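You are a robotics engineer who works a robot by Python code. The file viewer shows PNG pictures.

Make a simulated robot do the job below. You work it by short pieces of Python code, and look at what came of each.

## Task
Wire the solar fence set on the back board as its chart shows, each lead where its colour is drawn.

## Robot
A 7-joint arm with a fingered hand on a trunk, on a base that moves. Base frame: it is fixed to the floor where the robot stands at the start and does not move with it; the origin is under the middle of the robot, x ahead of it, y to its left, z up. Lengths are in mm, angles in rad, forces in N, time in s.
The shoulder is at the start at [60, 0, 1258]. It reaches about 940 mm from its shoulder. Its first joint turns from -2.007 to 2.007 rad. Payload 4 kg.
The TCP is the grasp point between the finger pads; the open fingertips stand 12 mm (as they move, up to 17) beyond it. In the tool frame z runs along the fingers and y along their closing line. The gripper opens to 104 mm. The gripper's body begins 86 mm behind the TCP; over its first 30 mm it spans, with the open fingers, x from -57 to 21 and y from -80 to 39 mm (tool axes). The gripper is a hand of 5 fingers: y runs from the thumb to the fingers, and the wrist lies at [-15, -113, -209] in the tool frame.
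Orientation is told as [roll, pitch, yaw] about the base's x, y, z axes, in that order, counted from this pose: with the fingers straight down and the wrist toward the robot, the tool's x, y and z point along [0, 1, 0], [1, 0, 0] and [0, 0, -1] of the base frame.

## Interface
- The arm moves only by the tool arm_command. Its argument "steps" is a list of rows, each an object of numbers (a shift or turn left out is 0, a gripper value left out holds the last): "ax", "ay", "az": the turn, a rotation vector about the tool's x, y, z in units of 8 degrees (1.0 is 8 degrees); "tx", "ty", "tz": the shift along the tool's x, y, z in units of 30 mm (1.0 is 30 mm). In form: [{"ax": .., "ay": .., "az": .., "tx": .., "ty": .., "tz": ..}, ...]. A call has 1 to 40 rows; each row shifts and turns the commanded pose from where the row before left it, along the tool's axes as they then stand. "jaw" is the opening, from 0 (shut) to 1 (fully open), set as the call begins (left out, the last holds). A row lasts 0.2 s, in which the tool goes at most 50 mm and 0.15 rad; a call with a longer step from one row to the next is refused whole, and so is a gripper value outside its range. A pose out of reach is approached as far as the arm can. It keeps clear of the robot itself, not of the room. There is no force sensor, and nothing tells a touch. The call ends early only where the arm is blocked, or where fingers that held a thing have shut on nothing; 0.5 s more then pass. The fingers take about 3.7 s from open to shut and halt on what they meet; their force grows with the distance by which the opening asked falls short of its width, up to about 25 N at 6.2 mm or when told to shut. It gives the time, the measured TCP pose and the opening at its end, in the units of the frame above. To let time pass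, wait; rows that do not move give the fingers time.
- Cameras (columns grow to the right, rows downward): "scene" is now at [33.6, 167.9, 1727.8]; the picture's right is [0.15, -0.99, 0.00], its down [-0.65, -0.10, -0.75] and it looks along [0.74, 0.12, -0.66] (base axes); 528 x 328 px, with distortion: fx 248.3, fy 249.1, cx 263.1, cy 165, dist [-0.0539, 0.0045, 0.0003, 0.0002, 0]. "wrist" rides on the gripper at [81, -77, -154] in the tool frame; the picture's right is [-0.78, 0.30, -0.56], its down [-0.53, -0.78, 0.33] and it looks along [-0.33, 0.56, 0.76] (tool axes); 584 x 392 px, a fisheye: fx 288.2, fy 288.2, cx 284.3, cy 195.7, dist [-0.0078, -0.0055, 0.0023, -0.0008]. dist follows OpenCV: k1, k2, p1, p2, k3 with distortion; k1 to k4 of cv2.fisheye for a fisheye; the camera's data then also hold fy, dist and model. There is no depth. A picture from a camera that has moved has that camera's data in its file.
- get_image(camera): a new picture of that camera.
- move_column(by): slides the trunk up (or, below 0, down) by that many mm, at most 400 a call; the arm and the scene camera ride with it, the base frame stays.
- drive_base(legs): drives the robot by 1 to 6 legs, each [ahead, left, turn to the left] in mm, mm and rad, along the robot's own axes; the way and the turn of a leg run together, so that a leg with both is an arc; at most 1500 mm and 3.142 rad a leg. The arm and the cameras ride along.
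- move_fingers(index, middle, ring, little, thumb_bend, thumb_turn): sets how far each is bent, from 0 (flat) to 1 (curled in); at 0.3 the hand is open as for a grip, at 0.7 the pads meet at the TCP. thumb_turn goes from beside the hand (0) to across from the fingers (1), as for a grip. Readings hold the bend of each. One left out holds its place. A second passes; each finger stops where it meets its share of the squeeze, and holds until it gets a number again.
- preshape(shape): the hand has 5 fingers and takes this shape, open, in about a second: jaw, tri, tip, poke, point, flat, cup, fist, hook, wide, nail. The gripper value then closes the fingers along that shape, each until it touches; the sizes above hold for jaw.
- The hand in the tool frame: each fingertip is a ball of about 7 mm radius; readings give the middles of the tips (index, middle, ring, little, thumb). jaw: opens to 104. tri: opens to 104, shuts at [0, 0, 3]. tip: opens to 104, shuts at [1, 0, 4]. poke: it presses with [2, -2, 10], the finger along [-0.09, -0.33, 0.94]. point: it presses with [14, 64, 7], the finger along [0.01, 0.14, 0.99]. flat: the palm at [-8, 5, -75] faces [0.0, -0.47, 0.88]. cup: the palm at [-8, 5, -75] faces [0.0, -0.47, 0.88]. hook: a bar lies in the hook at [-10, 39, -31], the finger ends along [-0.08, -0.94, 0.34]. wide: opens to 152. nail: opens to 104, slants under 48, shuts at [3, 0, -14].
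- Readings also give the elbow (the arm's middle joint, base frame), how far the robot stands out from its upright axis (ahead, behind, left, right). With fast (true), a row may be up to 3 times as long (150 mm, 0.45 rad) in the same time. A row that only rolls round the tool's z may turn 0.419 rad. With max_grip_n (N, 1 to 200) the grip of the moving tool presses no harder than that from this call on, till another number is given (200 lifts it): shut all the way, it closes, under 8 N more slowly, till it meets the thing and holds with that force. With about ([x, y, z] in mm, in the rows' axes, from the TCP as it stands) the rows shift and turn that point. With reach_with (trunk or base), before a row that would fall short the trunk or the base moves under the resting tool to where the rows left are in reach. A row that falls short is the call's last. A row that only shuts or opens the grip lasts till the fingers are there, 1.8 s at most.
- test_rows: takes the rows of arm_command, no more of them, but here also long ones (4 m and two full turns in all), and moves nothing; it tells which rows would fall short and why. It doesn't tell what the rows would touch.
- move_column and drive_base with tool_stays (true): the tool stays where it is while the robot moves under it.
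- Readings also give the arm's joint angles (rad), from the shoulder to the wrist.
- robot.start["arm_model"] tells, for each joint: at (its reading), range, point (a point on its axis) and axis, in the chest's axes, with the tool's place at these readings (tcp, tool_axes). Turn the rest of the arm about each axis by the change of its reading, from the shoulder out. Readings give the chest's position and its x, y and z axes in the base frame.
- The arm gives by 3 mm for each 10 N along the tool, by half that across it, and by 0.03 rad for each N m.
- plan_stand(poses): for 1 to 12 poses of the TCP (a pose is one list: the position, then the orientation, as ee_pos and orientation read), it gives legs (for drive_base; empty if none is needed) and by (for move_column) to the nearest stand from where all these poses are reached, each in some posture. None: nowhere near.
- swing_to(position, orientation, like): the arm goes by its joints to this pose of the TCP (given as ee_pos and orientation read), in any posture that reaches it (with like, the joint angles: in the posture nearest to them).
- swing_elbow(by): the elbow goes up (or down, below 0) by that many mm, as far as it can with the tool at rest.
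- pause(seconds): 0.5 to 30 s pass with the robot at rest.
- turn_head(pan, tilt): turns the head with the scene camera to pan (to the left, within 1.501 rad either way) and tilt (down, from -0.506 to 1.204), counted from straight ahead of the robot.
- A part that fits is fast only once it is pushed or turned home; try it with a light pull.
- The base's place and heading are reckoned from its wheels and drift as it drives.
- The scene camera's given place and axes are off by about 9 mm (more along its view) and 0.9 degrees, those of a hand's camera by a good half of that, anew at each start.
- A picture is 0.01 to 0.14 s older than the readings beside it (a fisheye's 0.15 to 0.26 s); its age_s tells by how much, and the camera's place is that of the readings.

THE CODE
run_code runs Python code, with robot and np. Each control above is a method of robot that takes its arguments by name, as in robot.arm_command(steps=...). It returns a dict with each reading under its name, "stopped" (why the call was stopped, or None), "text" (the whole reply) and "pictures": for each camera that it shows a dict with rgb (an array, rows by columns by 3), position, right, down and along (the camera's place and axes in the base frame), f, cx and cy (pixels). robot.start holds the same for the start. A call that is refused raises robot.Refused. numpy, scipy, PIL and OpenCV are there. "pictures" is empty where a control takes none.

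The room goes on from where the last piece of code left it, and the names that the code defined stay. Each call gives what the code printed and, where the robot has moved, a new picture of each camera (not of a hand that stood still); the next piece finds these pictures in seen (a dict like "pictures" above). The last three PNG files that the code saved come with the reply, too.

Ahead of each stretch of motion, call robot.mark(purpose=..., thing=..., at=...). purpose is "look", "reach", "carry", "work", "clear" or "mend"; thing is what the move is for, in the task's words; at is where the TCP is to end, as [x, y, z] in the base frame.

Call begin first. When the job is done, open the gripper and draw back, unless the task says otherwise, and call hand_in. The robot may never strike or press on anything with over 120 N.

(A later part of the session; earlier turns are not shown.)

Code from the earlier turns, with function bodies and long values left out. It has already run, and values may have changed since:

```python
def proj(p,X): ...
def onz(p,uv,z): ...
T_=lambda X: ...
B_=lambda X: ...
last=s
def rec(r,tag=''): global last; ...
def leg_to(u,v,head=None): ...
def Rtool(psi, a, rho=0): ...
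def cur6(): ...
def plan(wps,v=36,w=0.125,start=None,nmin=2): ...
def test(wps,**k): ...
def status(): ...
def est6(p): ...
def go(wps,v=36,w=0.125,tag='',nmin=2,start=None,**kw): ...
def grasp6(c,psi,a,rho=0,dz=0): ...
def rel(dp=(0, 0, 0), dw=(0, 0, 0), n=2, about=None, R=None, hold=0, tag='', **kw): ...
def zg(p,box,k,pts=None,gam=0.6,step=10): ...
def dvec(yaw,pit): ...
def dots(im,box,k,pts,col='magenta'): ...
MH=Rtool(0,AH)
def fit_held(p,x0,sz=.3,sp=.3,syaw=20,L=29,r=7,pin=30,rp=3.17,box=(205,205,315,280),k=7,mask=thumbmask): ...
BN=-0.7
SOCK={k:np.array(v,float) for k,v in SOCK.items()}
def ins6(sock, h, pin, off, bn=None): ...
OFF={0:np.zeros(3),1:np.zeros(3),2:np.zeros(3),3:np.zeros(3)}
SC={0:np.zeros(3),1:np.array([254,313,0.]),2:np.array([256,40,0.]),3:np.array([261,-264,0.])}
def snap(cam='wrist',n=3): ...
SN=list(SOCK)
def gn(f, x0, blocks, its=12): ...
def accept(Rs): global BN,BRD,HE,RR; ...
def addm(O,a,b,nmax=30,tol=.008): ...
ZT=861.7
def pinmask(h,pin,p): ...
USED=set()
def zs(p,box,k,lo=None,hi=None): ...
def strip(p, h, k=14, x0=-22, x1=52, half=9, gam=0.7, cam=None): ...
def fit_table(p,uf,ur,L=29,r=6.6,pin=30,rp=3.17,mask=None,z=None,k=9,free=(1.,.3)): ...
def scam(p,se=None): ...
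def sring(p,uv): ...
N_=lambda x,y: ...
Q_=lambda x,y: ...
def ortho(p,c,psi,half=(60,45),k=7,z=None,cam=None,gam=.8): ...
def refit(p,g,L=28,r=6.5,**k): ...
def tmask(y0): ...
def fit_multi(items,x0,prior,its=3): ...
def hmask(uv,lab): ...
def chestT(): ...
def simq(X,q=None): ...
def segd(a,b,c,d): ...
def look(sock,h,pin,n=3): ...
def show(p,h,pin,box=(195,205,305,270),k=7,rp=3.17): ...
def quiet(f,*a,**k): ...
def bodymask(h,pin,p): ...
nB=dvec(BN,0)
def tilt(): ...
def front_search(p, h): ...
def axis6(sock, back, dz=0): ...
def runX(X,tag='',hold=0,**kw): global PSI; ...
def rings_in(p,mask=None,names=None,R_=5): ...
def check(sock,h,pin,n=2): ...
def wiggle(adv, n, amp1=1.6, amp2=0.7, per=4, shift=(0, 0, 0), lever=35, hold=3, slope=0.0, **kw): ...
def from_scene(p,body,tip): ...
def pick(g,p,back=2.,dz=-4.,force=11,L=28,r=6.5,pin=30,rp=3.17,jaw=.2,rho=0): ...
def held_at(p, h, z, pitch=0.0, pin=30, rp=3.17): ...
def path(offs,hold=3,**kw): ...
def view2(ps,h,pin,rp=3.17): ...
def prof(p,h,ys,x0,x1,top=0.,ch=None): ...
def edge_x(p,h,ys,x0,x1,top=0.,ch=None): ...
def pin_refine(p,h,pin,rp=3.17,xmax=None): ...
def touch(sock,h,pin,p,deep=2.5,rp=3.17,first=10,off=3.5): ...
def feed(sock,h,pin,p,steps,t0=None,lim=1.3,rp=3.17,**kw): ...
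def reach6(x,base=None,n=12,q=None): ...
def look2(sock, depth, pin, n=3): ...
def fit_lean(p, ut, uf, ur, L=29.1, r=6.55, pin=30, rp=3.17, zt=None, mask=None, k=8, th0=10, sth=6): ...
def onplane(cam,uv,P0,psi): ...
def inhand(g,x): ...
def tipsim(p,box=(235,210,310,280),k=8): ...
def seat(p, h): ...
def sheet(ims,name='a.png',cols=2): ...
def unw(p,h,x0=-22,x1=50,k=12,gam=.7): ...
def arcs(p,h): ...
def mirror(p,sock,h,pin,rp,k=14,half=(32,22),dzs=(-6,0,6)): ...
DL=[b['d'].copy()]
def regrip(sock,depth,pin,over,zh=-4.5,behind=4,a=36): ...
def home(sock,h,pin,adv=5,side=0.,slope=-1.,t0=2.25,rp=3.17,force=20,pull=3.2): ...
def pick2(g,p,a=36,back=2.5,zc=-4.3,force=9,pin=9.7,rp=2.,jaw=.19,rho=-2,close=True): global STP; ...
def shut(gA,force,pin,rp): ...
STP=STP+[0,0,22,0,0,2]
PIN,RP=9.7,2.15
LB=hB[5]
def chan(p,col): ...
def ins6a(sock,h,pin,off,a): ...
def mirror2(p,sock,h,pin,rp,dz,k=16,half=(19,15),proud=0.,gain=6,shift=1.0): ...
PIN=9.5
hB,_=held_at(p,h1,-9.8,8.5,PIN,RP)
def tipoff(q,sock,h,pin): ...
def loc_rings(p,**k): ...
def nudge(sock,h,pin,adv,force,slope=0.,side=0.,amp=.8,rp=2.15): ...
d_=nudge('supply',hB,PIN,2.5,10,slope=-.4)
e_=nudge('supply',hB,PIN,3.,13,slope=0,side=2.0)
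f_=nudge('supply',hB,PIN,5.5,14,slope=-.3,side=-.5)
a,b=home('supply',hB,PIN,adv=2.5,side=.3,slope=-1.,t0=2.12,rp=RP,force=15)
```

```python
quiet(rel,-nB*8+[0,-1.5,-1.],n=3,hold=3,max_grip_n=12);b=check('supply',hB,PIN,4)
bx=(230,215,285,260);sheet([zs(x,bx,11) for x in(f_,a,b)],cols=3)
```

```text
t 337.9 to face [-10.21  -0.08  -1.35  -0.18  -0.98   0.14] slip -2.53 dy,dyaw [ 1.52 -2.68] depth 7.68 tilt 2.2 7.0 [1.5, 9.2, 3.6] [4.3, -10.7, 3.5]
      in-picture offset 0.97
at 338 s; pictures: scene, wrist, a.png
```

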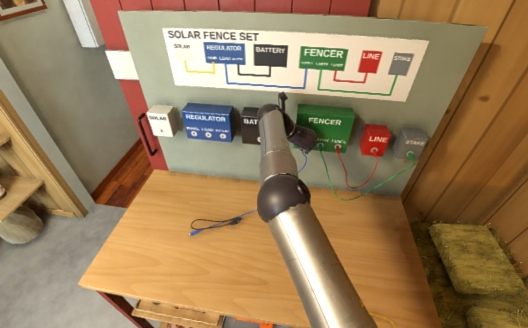

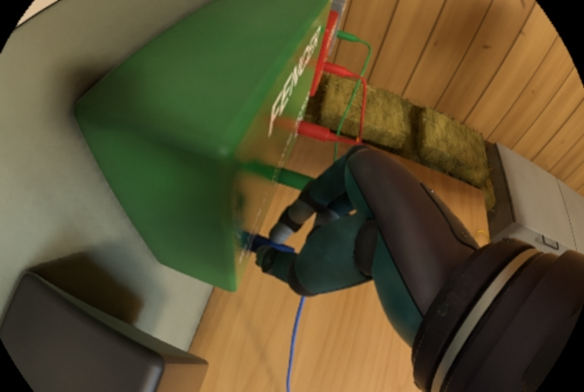

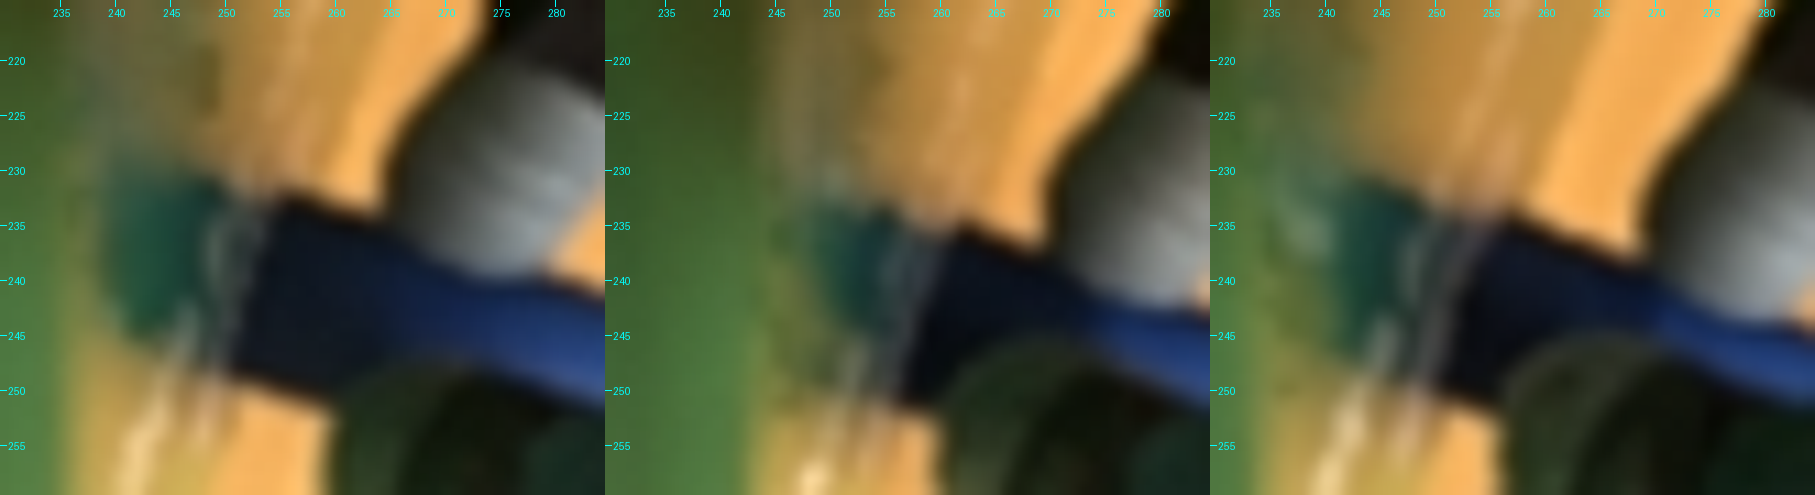

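```python
quiet(rel,-nB*2+[0,-.8,-.5],n=1,hold=2);b2=check('supply',hB,PIN,4)
c0=cur6();robot.mark(purpose='clear',thing='blue lead plug in SUPPLY',at=B_(c0[:3]+[-14,0,32]).round().tolist())
quiet(rel,nB*.5,n=1,hold=3,jaw=0.23,max_grip_n=20);print(last['fingertips'][::4],tilt());b3=snap('wrist',4)
sheet([zs(x,(230,215,300,265),12) for x in(b2,b3)],cols=3)
```

```text
t 338.8 to face [-9.13  0.44 -0.7  -0.21 -0.99  0.14] slip -1.25 dy,dyaw [ 1.72 -3.35] depth 7.88 tilt 2.5 6.2 [1.5, 9.2, 3.6] [4.7, -10.7, 3.4]
      in-picture offset 0.96
[[0.0, 18.3, 3.9], [1.8, -20.0, 2.9]] 2.282939121578983
at 340 s; pictures: scene, wrist, a.png
```

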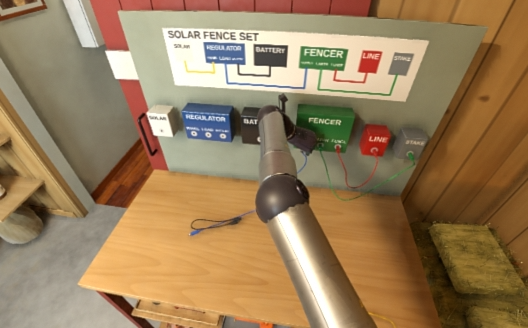

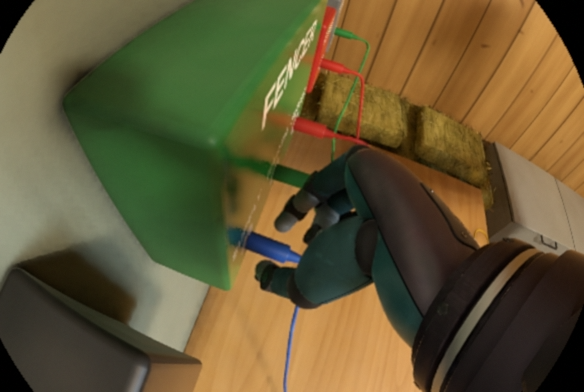

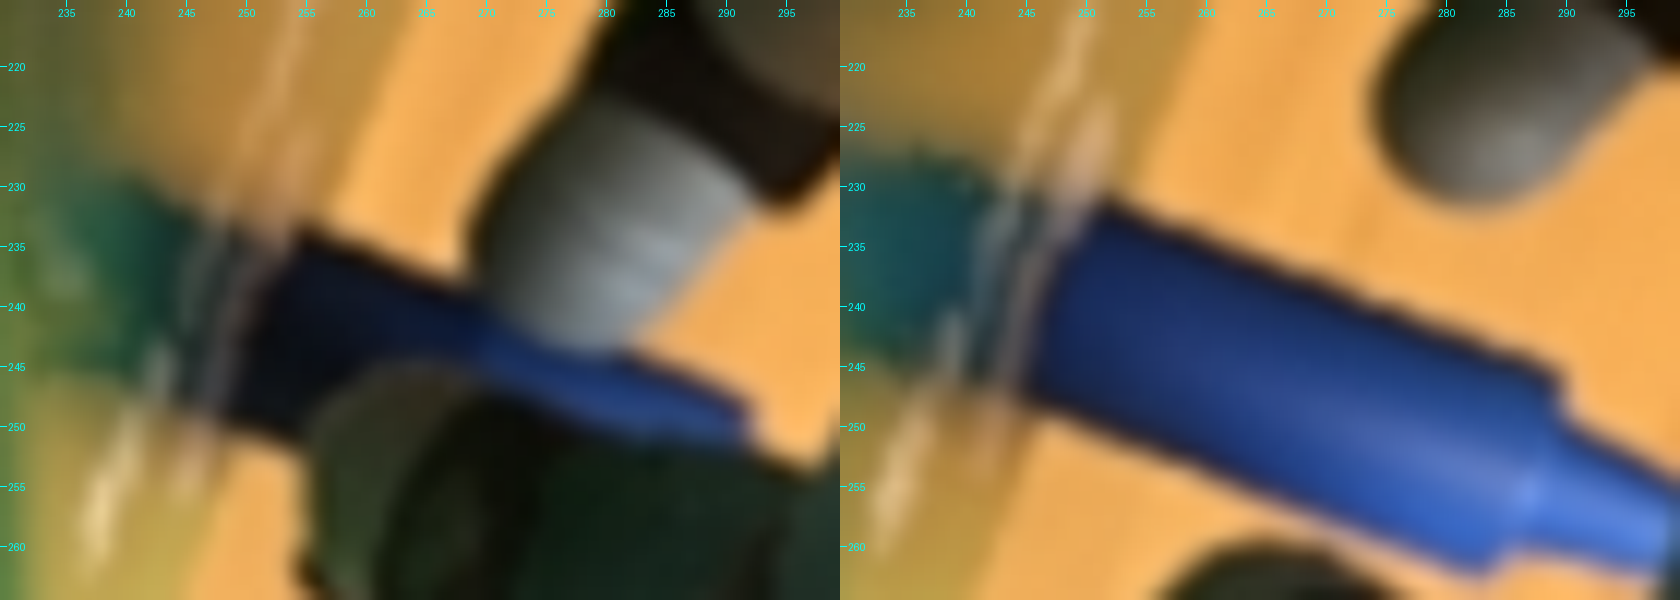

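```python
b3['d']=DL[0].copy()
tg=grasp6(SOCK['supply']-(1.3+LB/2+4)*nB,BN,36,dz=1.3)
robot.mark(purpose='work',thing='blue plug in SUPPLY: press it home',at=B_(tg[:3]).round().tolist())
quiet(go,[tg],v=5,start=est6(b3),hold=3,jaw=.18)
q,h2,im=look2('supply',8.2,PIN,4);sheet([im,zs(q,(230,215,300,265),12)])
```

```text
axis in hand [ 7.02 -0.73 -3.44  0.06  0.12 29.37  6.65] [[1.6, 13.5, 3.2], [1.5, -15.0, 1.2]] tilt 2.12
held [12.26 -0.62 -3.43  0.76  0.12 30.3   6.58] rms 0.48 41 tip [36.44 -0.3  -3.38]
depth 13.44
at 342 s; pictures: scene, wrist, a.png
```

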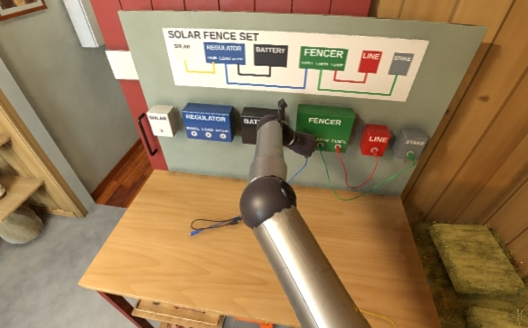

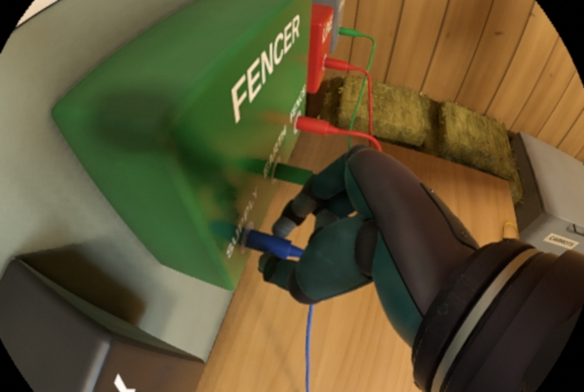

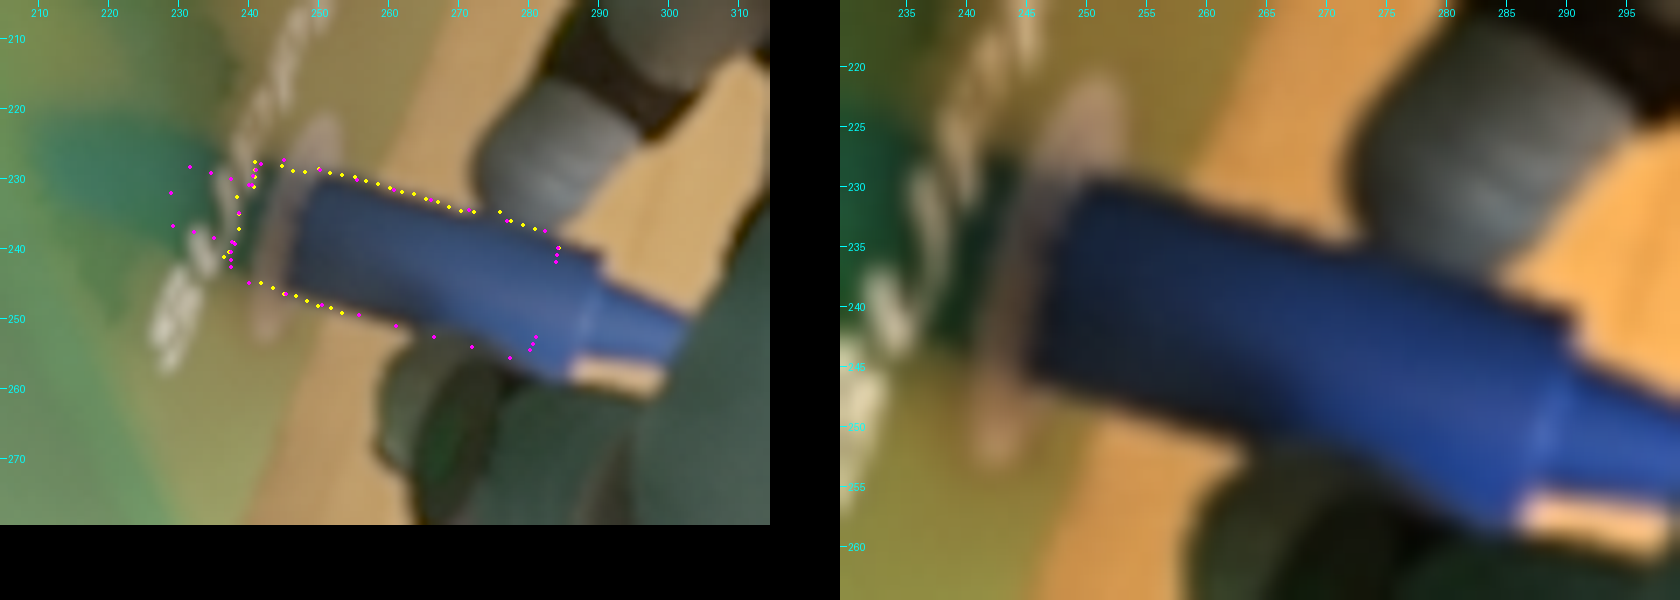

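```python
COL='b'
quiet(rel,[0,-.3,.7],n=1,hold=2,jaw=0.0,max_grip_n=18)
q,h2,im=look2('supply',8.9,PIN,3);hB=h2.copy();hB[5]=LB;sv=seat(q,h2)
a,b=home('supply',hB,PIN,adv=10.5,side=1.3,slope=-.7,t0=2.12,rp=RP,force=20,pull=4.2)
```

```text
axis in hand [ 7.48  0.17 -3.6   0.04  0.16 29.37  6.65] [[-0.1, 8.6, 4.4], [0.4, -14.5, 1.7]] tilt 2.2
held [ 6.49  0.33 -3.6  -0.29  0.16 28.97  5.8 ] rms 0.29 39 tip [30.67  0.2  -3.53]
depth 7.91
seat 3.1 sep 23.3 along -4.6 skew -3.2
t 345.5 to face [-11.96  -0.45   0.46   1.04   0.31  -0.05] slip 2.51 dy,dyaw [-0.5  -0.26] depth 14.47 tilt -0.21 8.1 [-0.1, 8.6, 4.4] [-2.9, -12.6, 2.0]
      in-picture offset 0.17
t 347.2 to face [-7.83 -1.62 -0.46  0.47 -0.25 -0.06] slip 0.29 dy,dyaw [-0.94 -1.33] depth 8.12 tilt 2.89 8.0 [1.7, 8.1, 4.2] [1.9, -13.0, 1.6]
      in-picture offset 0.47
at 347 s; pictures: scene, wrist, a.png
```

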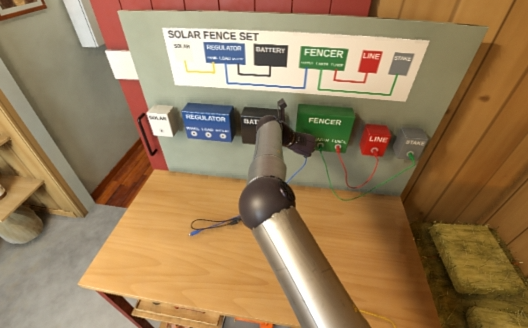

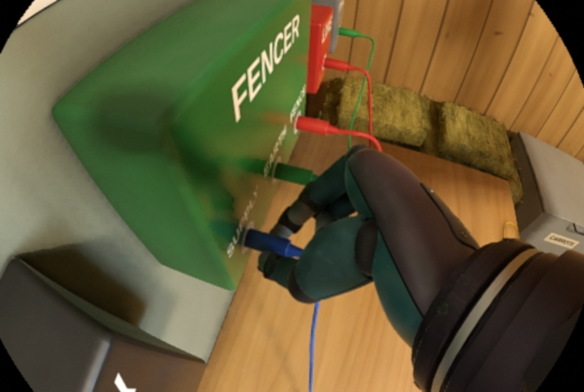

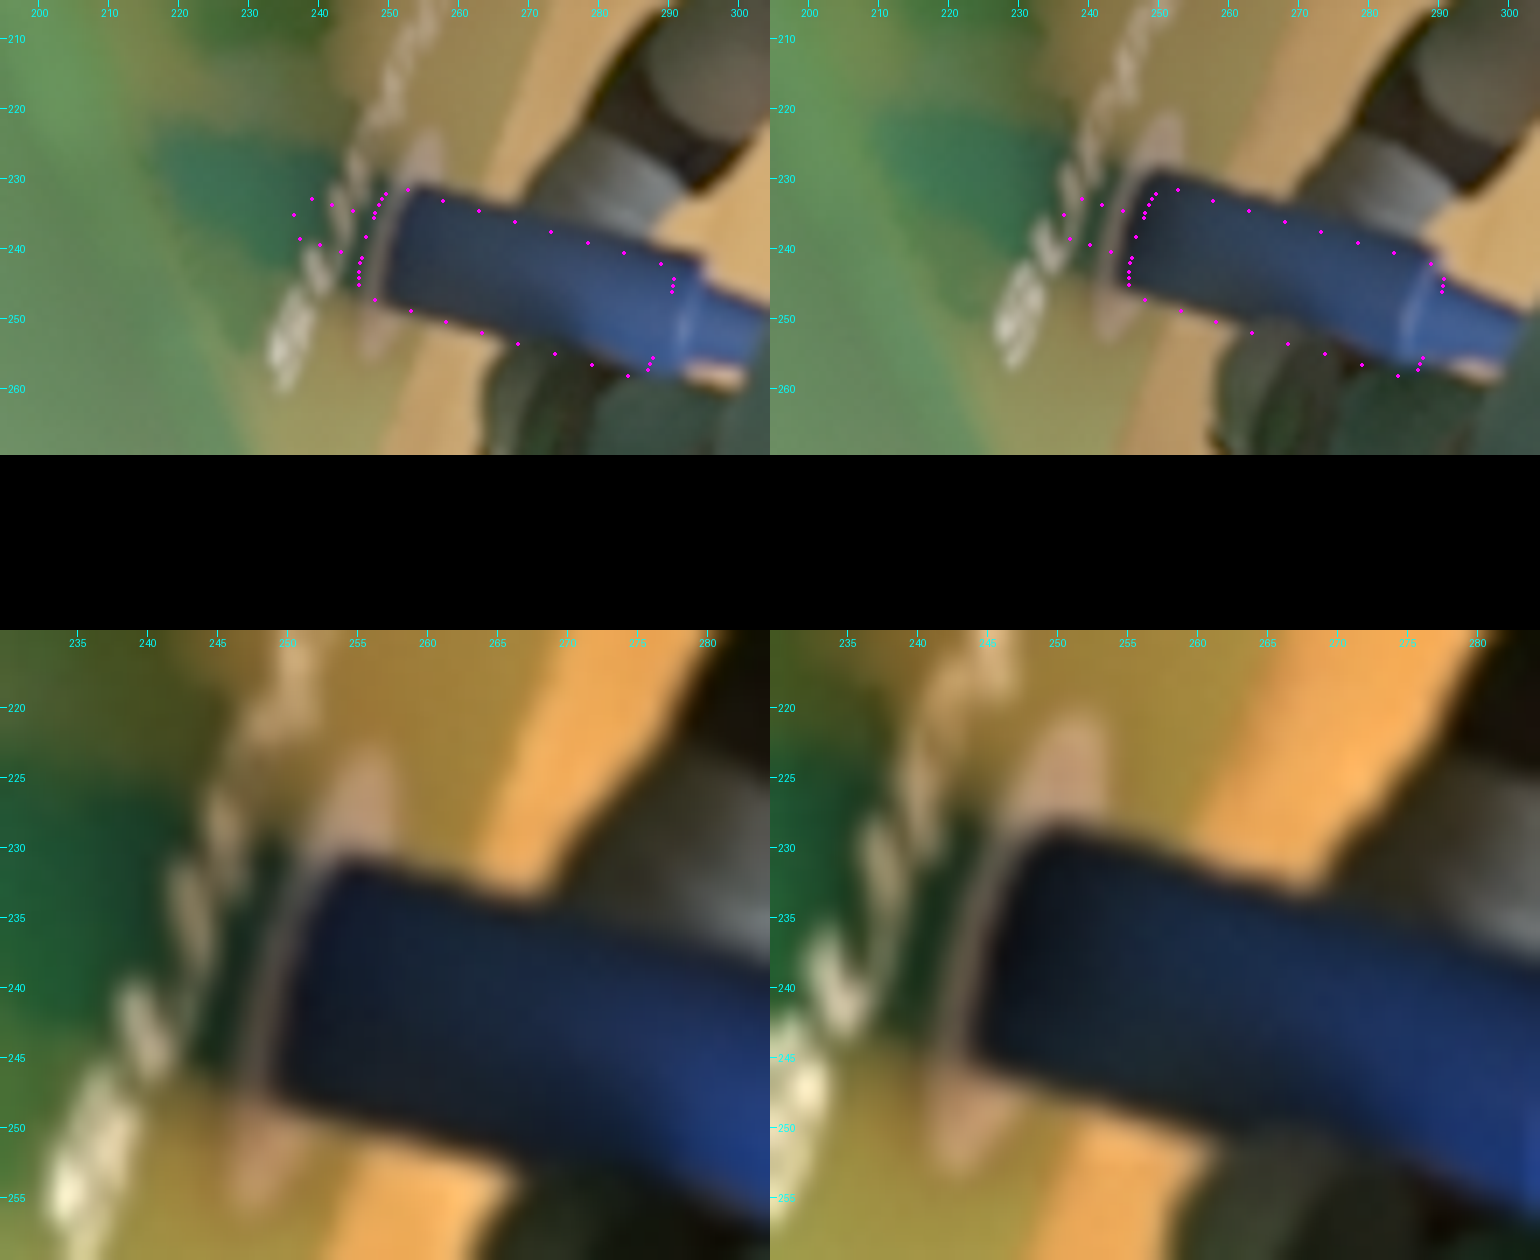

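```python
c0=cur6();robot.mark(purpose='clear',thing='blue lead plug in SUPPLY',at=B_(c0[:3]+[-14,0,32]).round().tolist())
quiet(rel,nB*2,n=1,hold=3,jaw=0.23);print(last['fingertips'][::4],tilt());USED.add('supply');bSup=snap('wrist',3)
S=snap('scene',1);y1=from_scene(S,(330.3,306),(322.5,305));print(y1)
COL='y';g=y1.copy();g[:2]+=[2.2,1.5];c0=cur6()
hv=grasp6(g[:3]+10*dvec(g[3]+90,0)-2*dvec(g[3],0),g[3],30,dz=34)
wps=[c0+[-14,0,32,0,0,0],c0+[-90,-10,42,5,0,0],np.r_[740,-250,1080,55,33,0],hv+[12,4,45,-4,0,0],hv]
t=test(wps);print(simq(plan(wps)))
if 'would fall short' not in t['text'] and last['fingertips'][0][1]>16:
    robot.mark(purpose='reach',thing='yellow lead, first plug',at=B_(g[:3]).round().tolist())
    go(wps,hold=3,jaw=.2)
    W=snap();sheet([zg(W,(225,215,315,305),9),zs(bSup,(230,215,300,265),12)])
```

```text
[[-0.2, 20.6, 3.7], [-0.6, -19.7, 2.8]] 2.117131607067975
[ 610.894 -281.414  868.7     90.564    0.   ]
19 rows: every row is in reach
fingertips at the last pose, as now bent (base frame): [[671.0, 119.0, 902.0], [671.0, 77.0, 942.0], [679.0, 61.0, 942.0], [686.0, 49.0, 941.0], [639.0, 95.0, 903.0]]
(array([-0.294,  1.485, -0.736,  2.323, -0.735, -1.705,  1.045]), array([ 321.568, -273.897, 1258.676]), array([ 656.073, -175.119, 1287.934]), array([ 491.206, -402.924, 1079.495]))
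t 353.1 pose [ 604.  -286.8  905.1   90.8   30.1    0.1] gap 19.8 q [-0.269, 1.468, -0.73, 2.32, -0.761, -1.689, 1.026] elbow [ 656. -177. 1292.] chest [ 261. -265. 1257.]
   err [ 0.55 -2.49 -0.55  0.2   0.14  0.11] tilt 1.45
at 353 s; pictures: scene, wrist, a.png
```

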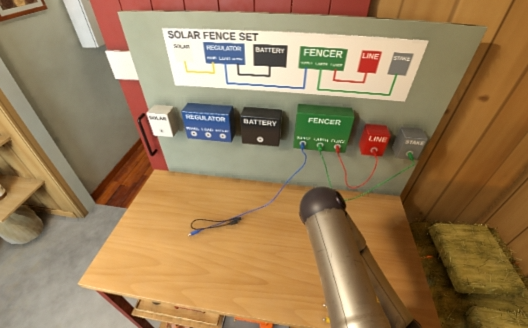

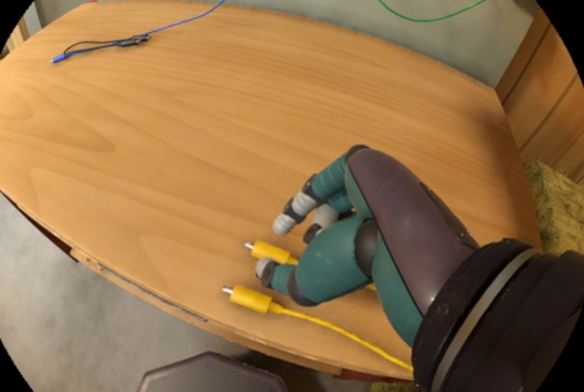

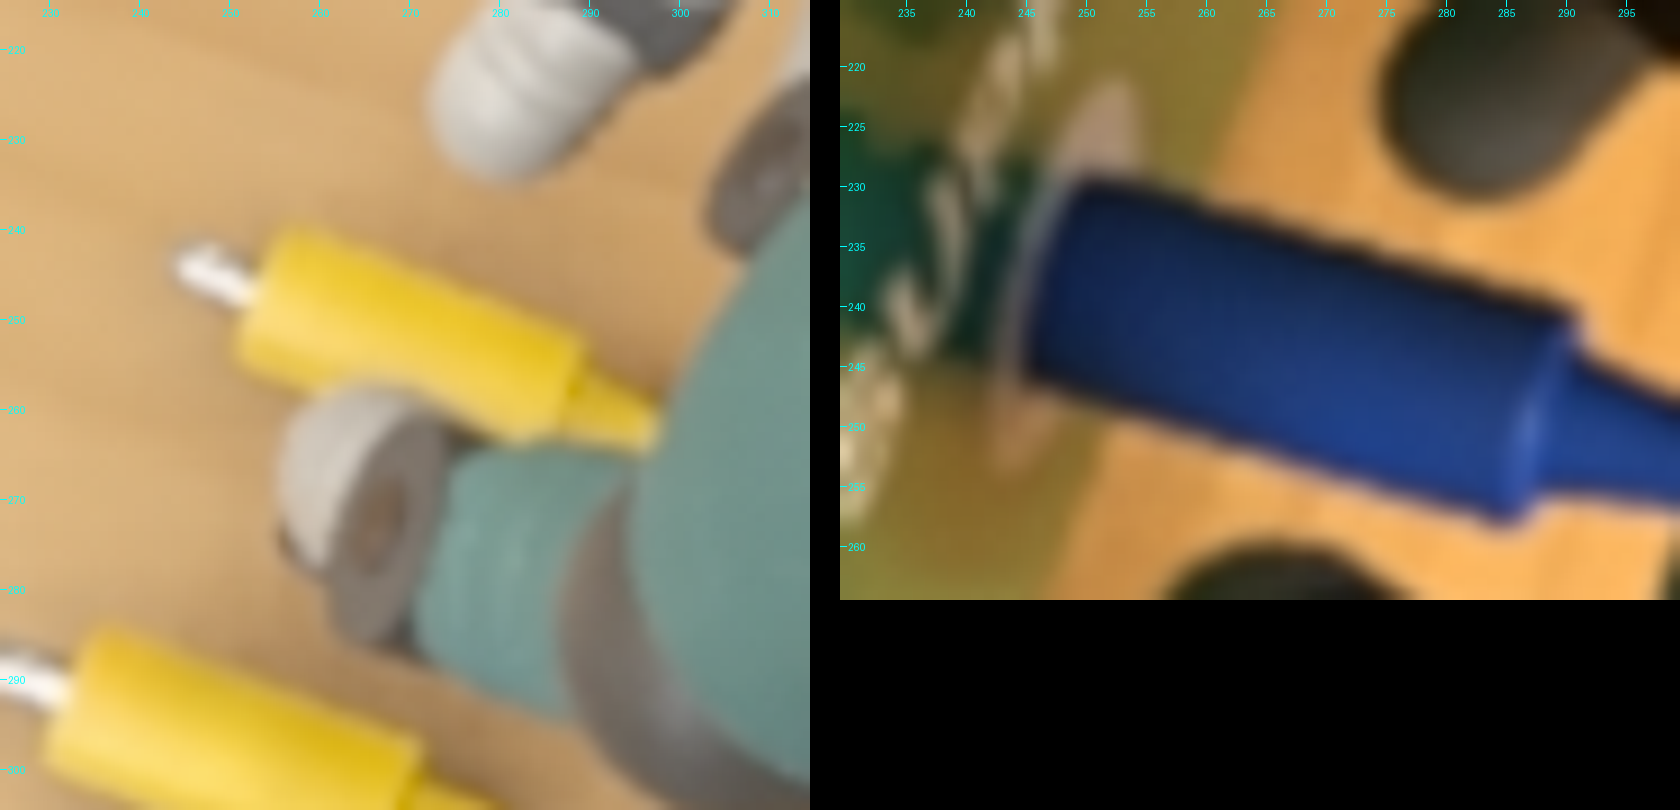

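```python
g,im=fit_table(W,(253.5,247.3),(286.5,259.7),L=29,r=6.55,pin=9.5,rp=2.2,mask=tmask(255));g,im=refit(W,g,L=29,r=6.55,pin=9.5,rp=2.2,mask=tmask(255))
g2,im2=fit_table(W,(232,292),(268.5,305),L=29,r=6.55,pin=9.5,rp=2.2);sheet([im,im2],'b.png');WY=W
Wa,Wb,h=pick2(g,W,a=34,zc=-2.9,force=4,jaw=.17,pin=9.5,rp=2.2)
```

```text
plug [ 610.65 -281.88   87.3    28.75    6.61] from [ 610.7 -281.4   88.6] rms 0.2 37
plug [ 610.65 -281.88   87.29   28.75    6.61] from [ 610.6 -281.9   87.3] rms 0.2 37
plug [ 569.91 -280.49   88.9    29.05    6.47] from [ 569.9 -279.8   90.7] rms 0.21 61
t 355.5 pose [ 612.1 -288.7  871.7   87.4   34.2   -1.9] gap 19.0 q [-0.18, 1.573, -0.625, 2.217, -0.674, -1.724, 1.016] elbow [ 665. -209. 1259.] chest [ 260. -265. 1261.]
   err [ 1.48 -1.82  3.1   0.09  0.21  0.11] tilt 0.86
plug [ 611.66 -282.12   88.79   29.16    6.6 ] from [ 610.6 -281.9   87.3] rms 0.51 51
in hand before closing [ 6.4 -0.3 -3.2  1.5  1.9] [[-0.3, 14.9, 3.4], [2.1, -16.6, 3.2]]
[ 610.643 -288.139  871.806   87.225   34.174   -1.869] 0.7789693517986143
held [ 6.51  2.23 -2.72  0.78  1.9  28.65  6.5 ] rms 0.4 41 tip [30.5   2.55 -1.93]
seat -0.8 sep 24.5 along -3.2 skew -0.7
357.0 [0.67, 0.97, 0.99, 1.0, 0.66, 1.0] 9.1 [[3.6, -9.7, -2.7], [2.9, 14.7, -1.1]]
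at 357 s; pictures: scene, wrist, b.png, a.png
```

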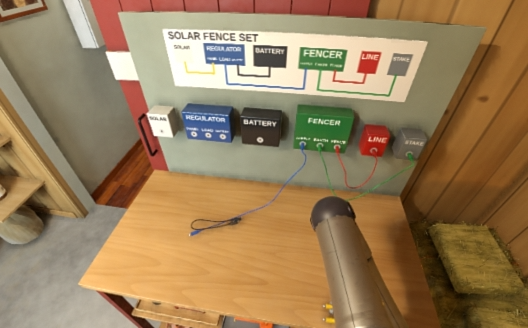

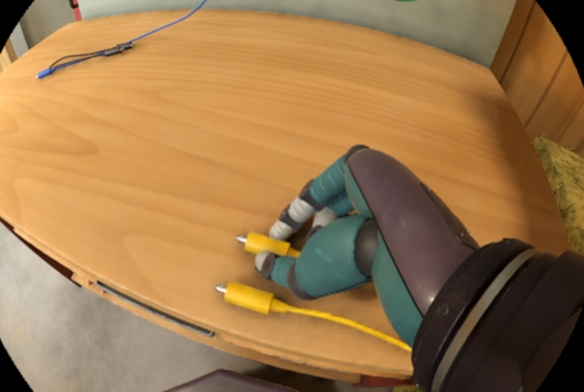

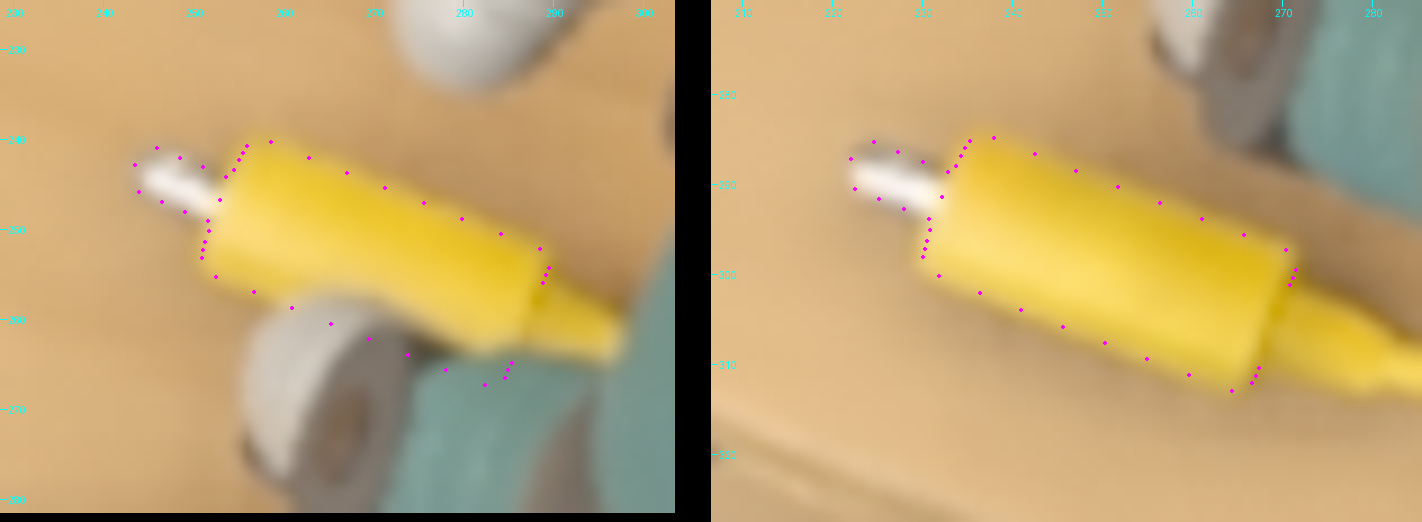

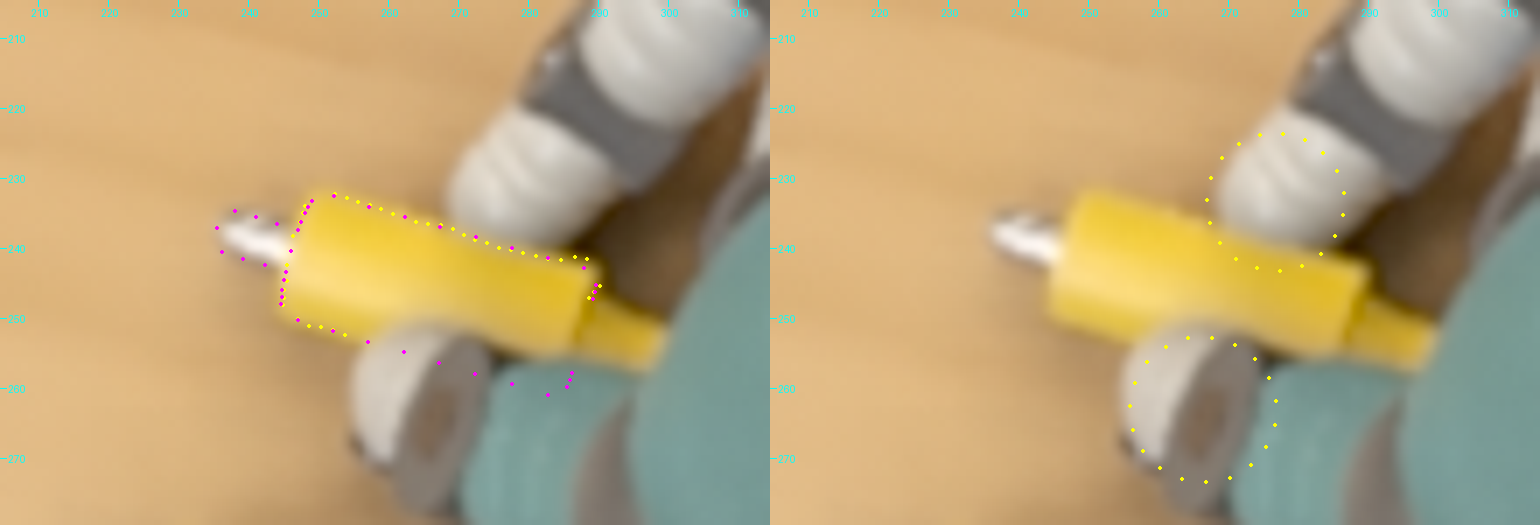

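```python
hT=h.copy();PIN,RP=9.5,2.15;LB,RB=29.5,6.65
robot.mark(purpose='carry',thing='yellow lead, first plug, to PANEL',at=B_(ins6(SOCK['panel'],h,PIN,-PIN)[:3]).round().tolist())
wps=[STP+[0,0,10,0,0,1],STP+[3,0,26,0,0,2],np.r_[700,-250,935,62,34,0]]
X=np.r_[plan(wps[:1],v=8,start=STP)[:-1],plan(wps[1:],v=20,start=wps[0])]
runX(X,hold=2)
Wc=snap('wrist',2);h,im=fit_held(Wc,h,L=29,r=6.55,pin=9.5,rp=2.2,mask=hmask);seat(Wc,h);sheet([tipsim(Wb,k=11),tipsim(Wc,k=11)])
print(OFF,SC,leg_to(262,305,head=last['robot x, y, heading'][2]))
```

```text
t 360.2 pose [ 700.5 -249.5  935.2   62.2   34.3    0.2] gap 7.4 q [-0.438, 1.164, -0.522, 2.344, -0.291, -1.218, 1.353] elbow [ 612. -134. 1397.] chest [ 260. -264. 1258.]
   err [0.49 0.54 0.2  0.17 0.26 0.17] tilt 1.39
held [ 6.09  2.3  -2.75  4.54  1.93 28.52  6.54] rms 0.21 39 tip [30.    4.19 -1.94]
seat -3.3 sep 23.6 along -3.4 skew 3.5
357.0 [0.67, 0.97, 0.99, 1.0, 0.66, 1.0] 9.1 [[3.6, -9.7, -2.7], [2.9, 14.7, -1.1]]
360.2 [0.66, 0.97, 0.99, 1.0, 0.67, 1.0] 7.4 [[3.0, -11.0, -3.3], [2.5, 12.6, -2.1]]
{0: array([0., 0., 0.]), 1: array([-0.,  0., -0.]), 2: array([-0.246, -8.084,  7.451]), 3: array([ 1.523, -9.556,  6.74 ])} {0: array([0., 0., 0.]), 1: array([254., 313.,   0.]), 2: array([256.,  40.,   0.]), 3: array([ 261., -264.,    0.])} [-4.2849186496674205, 571.211224497537, 0.0]
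at 360 s; pictures: scene, wrist, a.png
```

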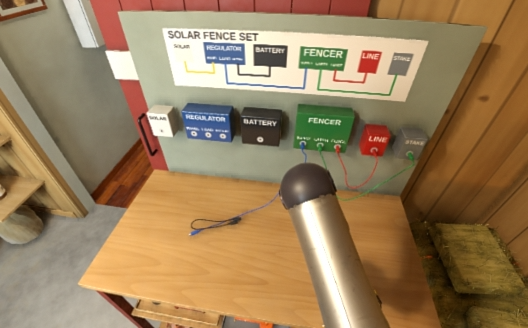

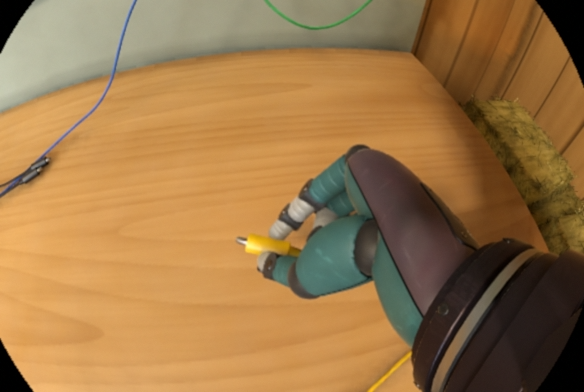

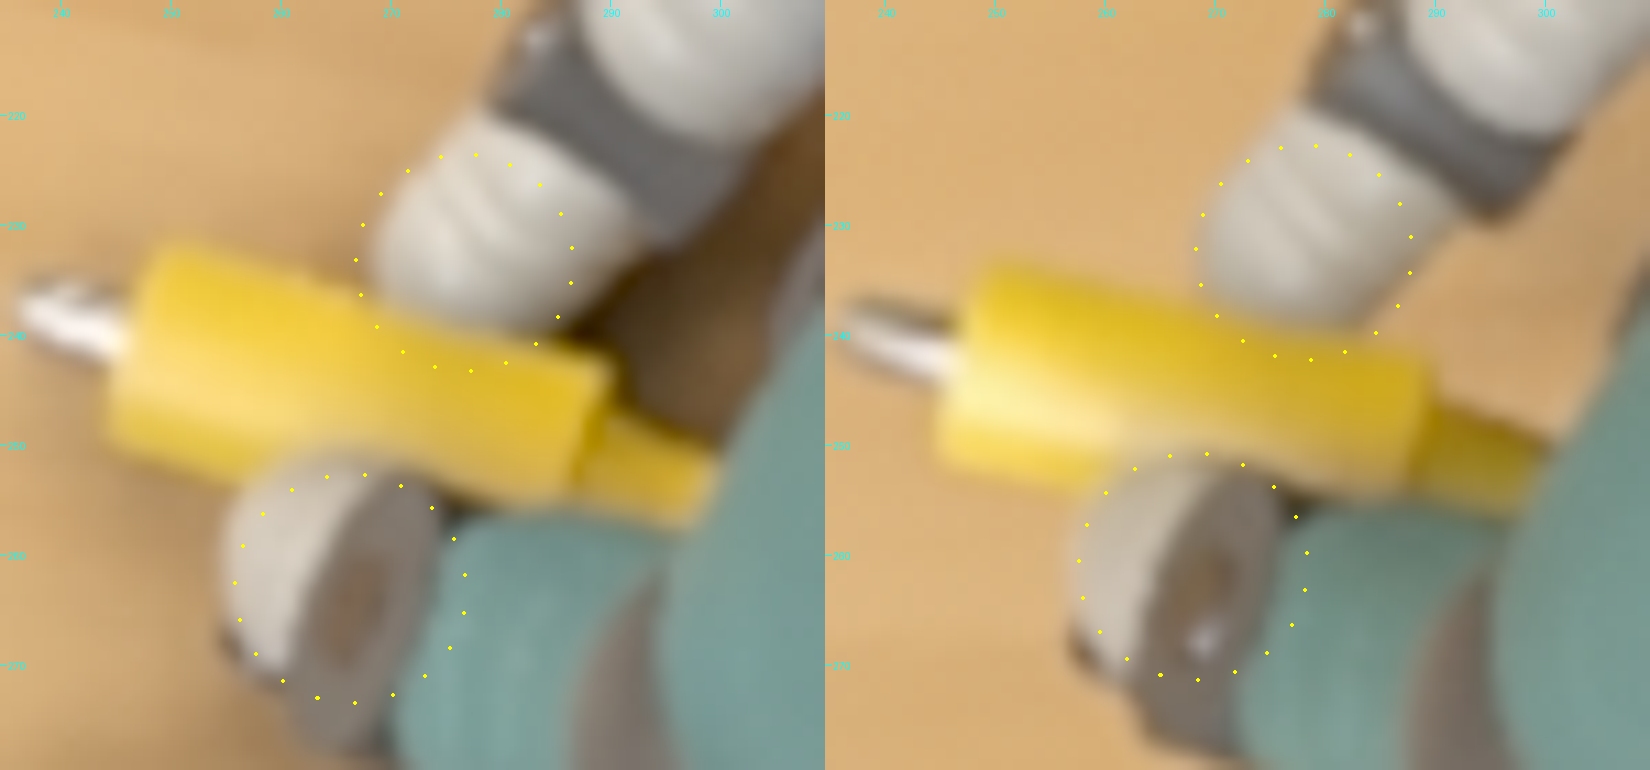

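```python
S3=snap('scene',3)
r=rec(robot.drive_base(legs=[[0,570,0]]));print(r['stopped'],r['robot x, y, heading'])
cp,_=chestT();STAND=4;SC[4]=np.r_[T_(last['chest position'])[:2],0];OFF[4]=np.r_[cp[:2]-SC[4][:2],OFF[3][2]];print(OFF[4],SC[4]);status()
Wd=snap('wrist',2);S=snap('scene',4);h,im=fit_held(Wd,h,L=29,r=6.55,pin=9.5,rp=2.2,mask=hmask);seat(Wd,h)
bx=(240,110,500,190);sheet([dots(zs(S,bx,7),bx,7,proj(scam(S),np.array([SOCK[n] for n in SN]))),tipsim(Wd,k=7)],cols=1)
```

```text
None [52.3, 391.4, 0.583]
[-2.237 -9.533  6.74 ] [266.297 293.942   0.   ]
t 363.6 pose [704.5 311.3 934.7  62.3  34.3   0.2] gap 7.4 q [-0.435, 1.168, -0.522, 2.339, -0.295, -1.218, 1.353] elbow [ 618.  423. 1396.] chest [ 266.  294. 1258.]
held [ 6.19  2.41 -2.77  4.51  1.95 28.52  6.62] rms 0.15 40 tip [30.11  4.29 -1.95]
seat -3.5 sep 23.6 along -3.5 skew 3.5
363.6 [0.66, 0.97, 0.99, 1.0, 0.67, 1.0] 7.4 [[3.0, -11.0, -3.3], [2.5, 12.6, -2.1]]
at 364 s; pictures: scene, wrist, a.png
```

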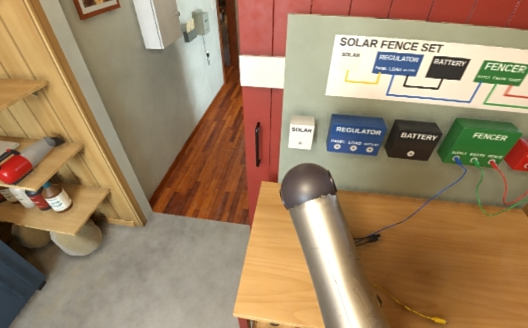

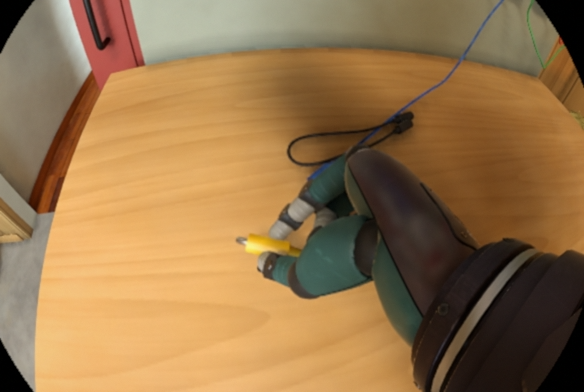

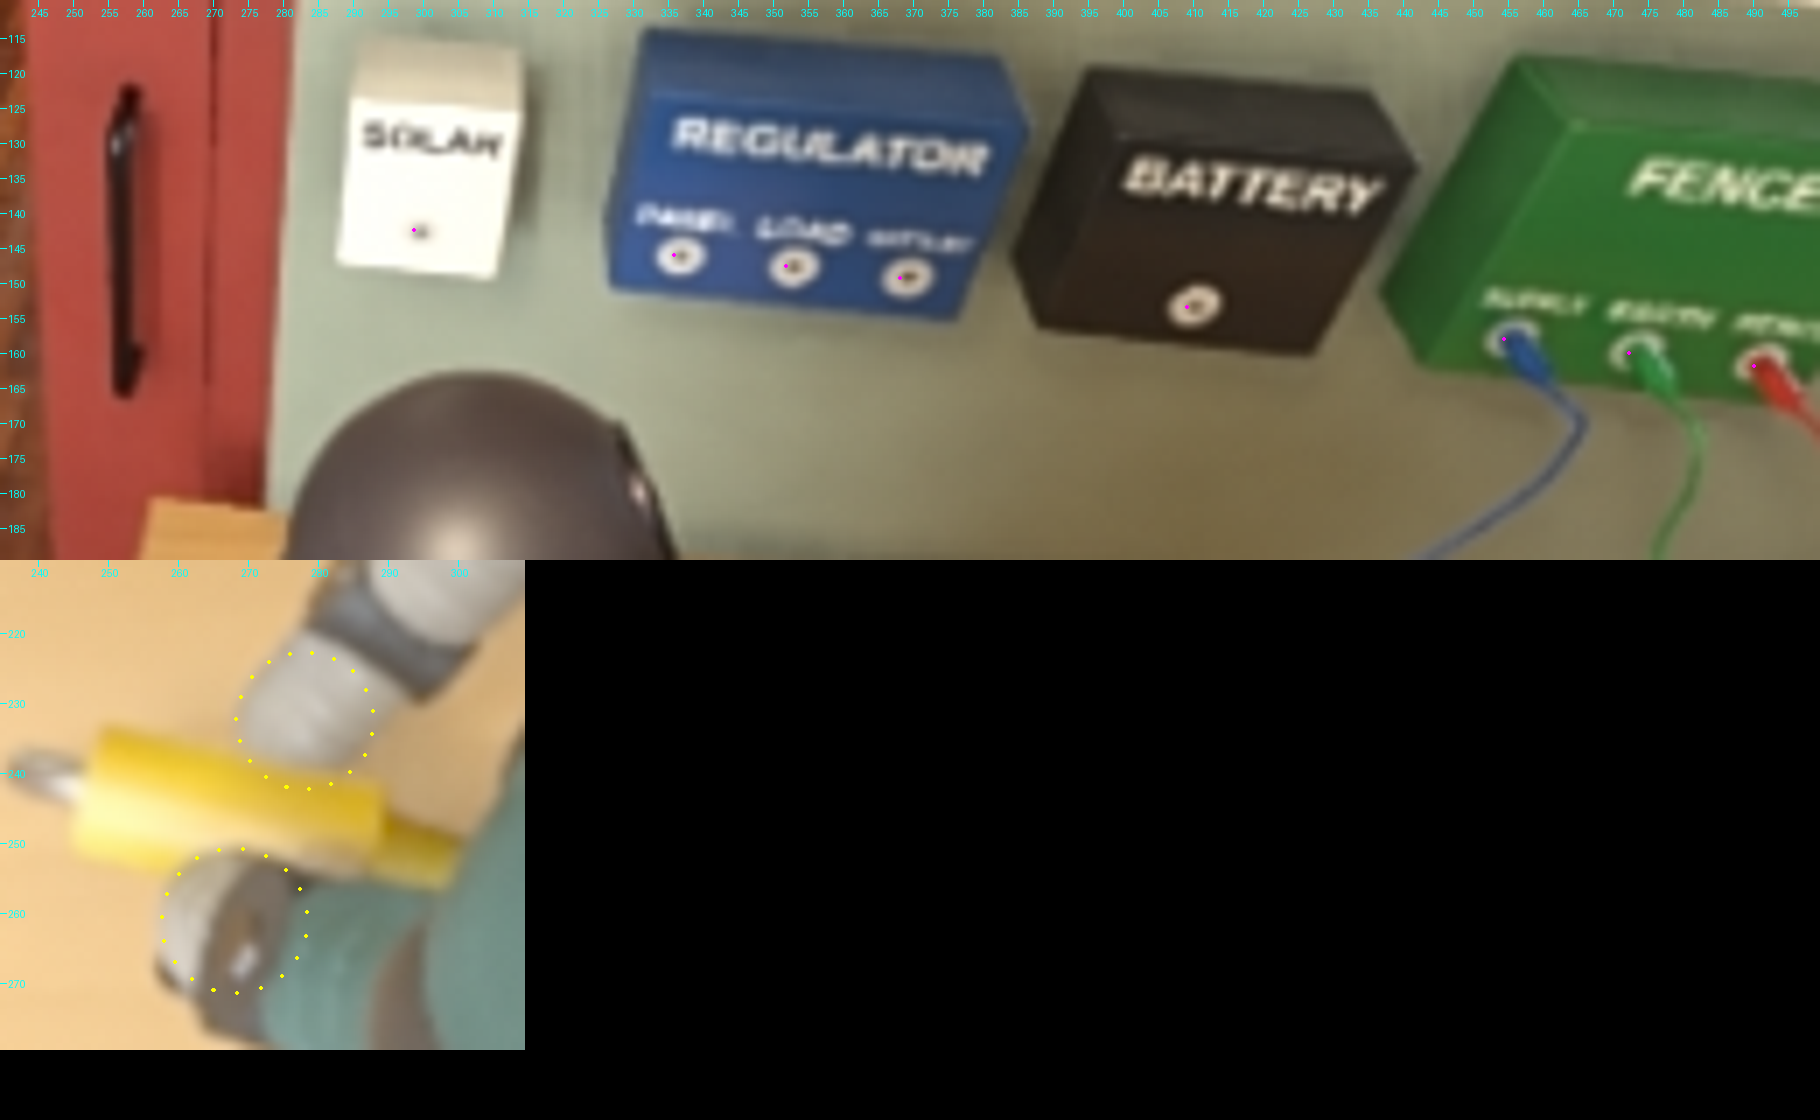

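```python
OFF[4][1]+=4.3
x=est6(Wd);tail=x[:3]+Rtool(*x[3:])@MH.T@(h[:3]-25*dvec(h[3],0))
P=np.array([onz(scam(S),np.array(q,float),ZT+4) for q in [(432,318),(415,311.5),(400,304),(385,293),(375,285)]]);print(P.round(),tail.round())
print(np.linalg.norm(np.diff(np.r_[P,[tail]],axis=0),axis=1).sum())
sheet([zs(S,(340,215,470,328),8)])
```

```text
[[617. -39. 866.]
 [631.  11. 866.]
 [649.  55. 866.]
 [679.  97. 866.]
 [702. 127. 866.]] [695. 299. 933.]
373.5439088046459
at 364 s; pictures: a.png
```

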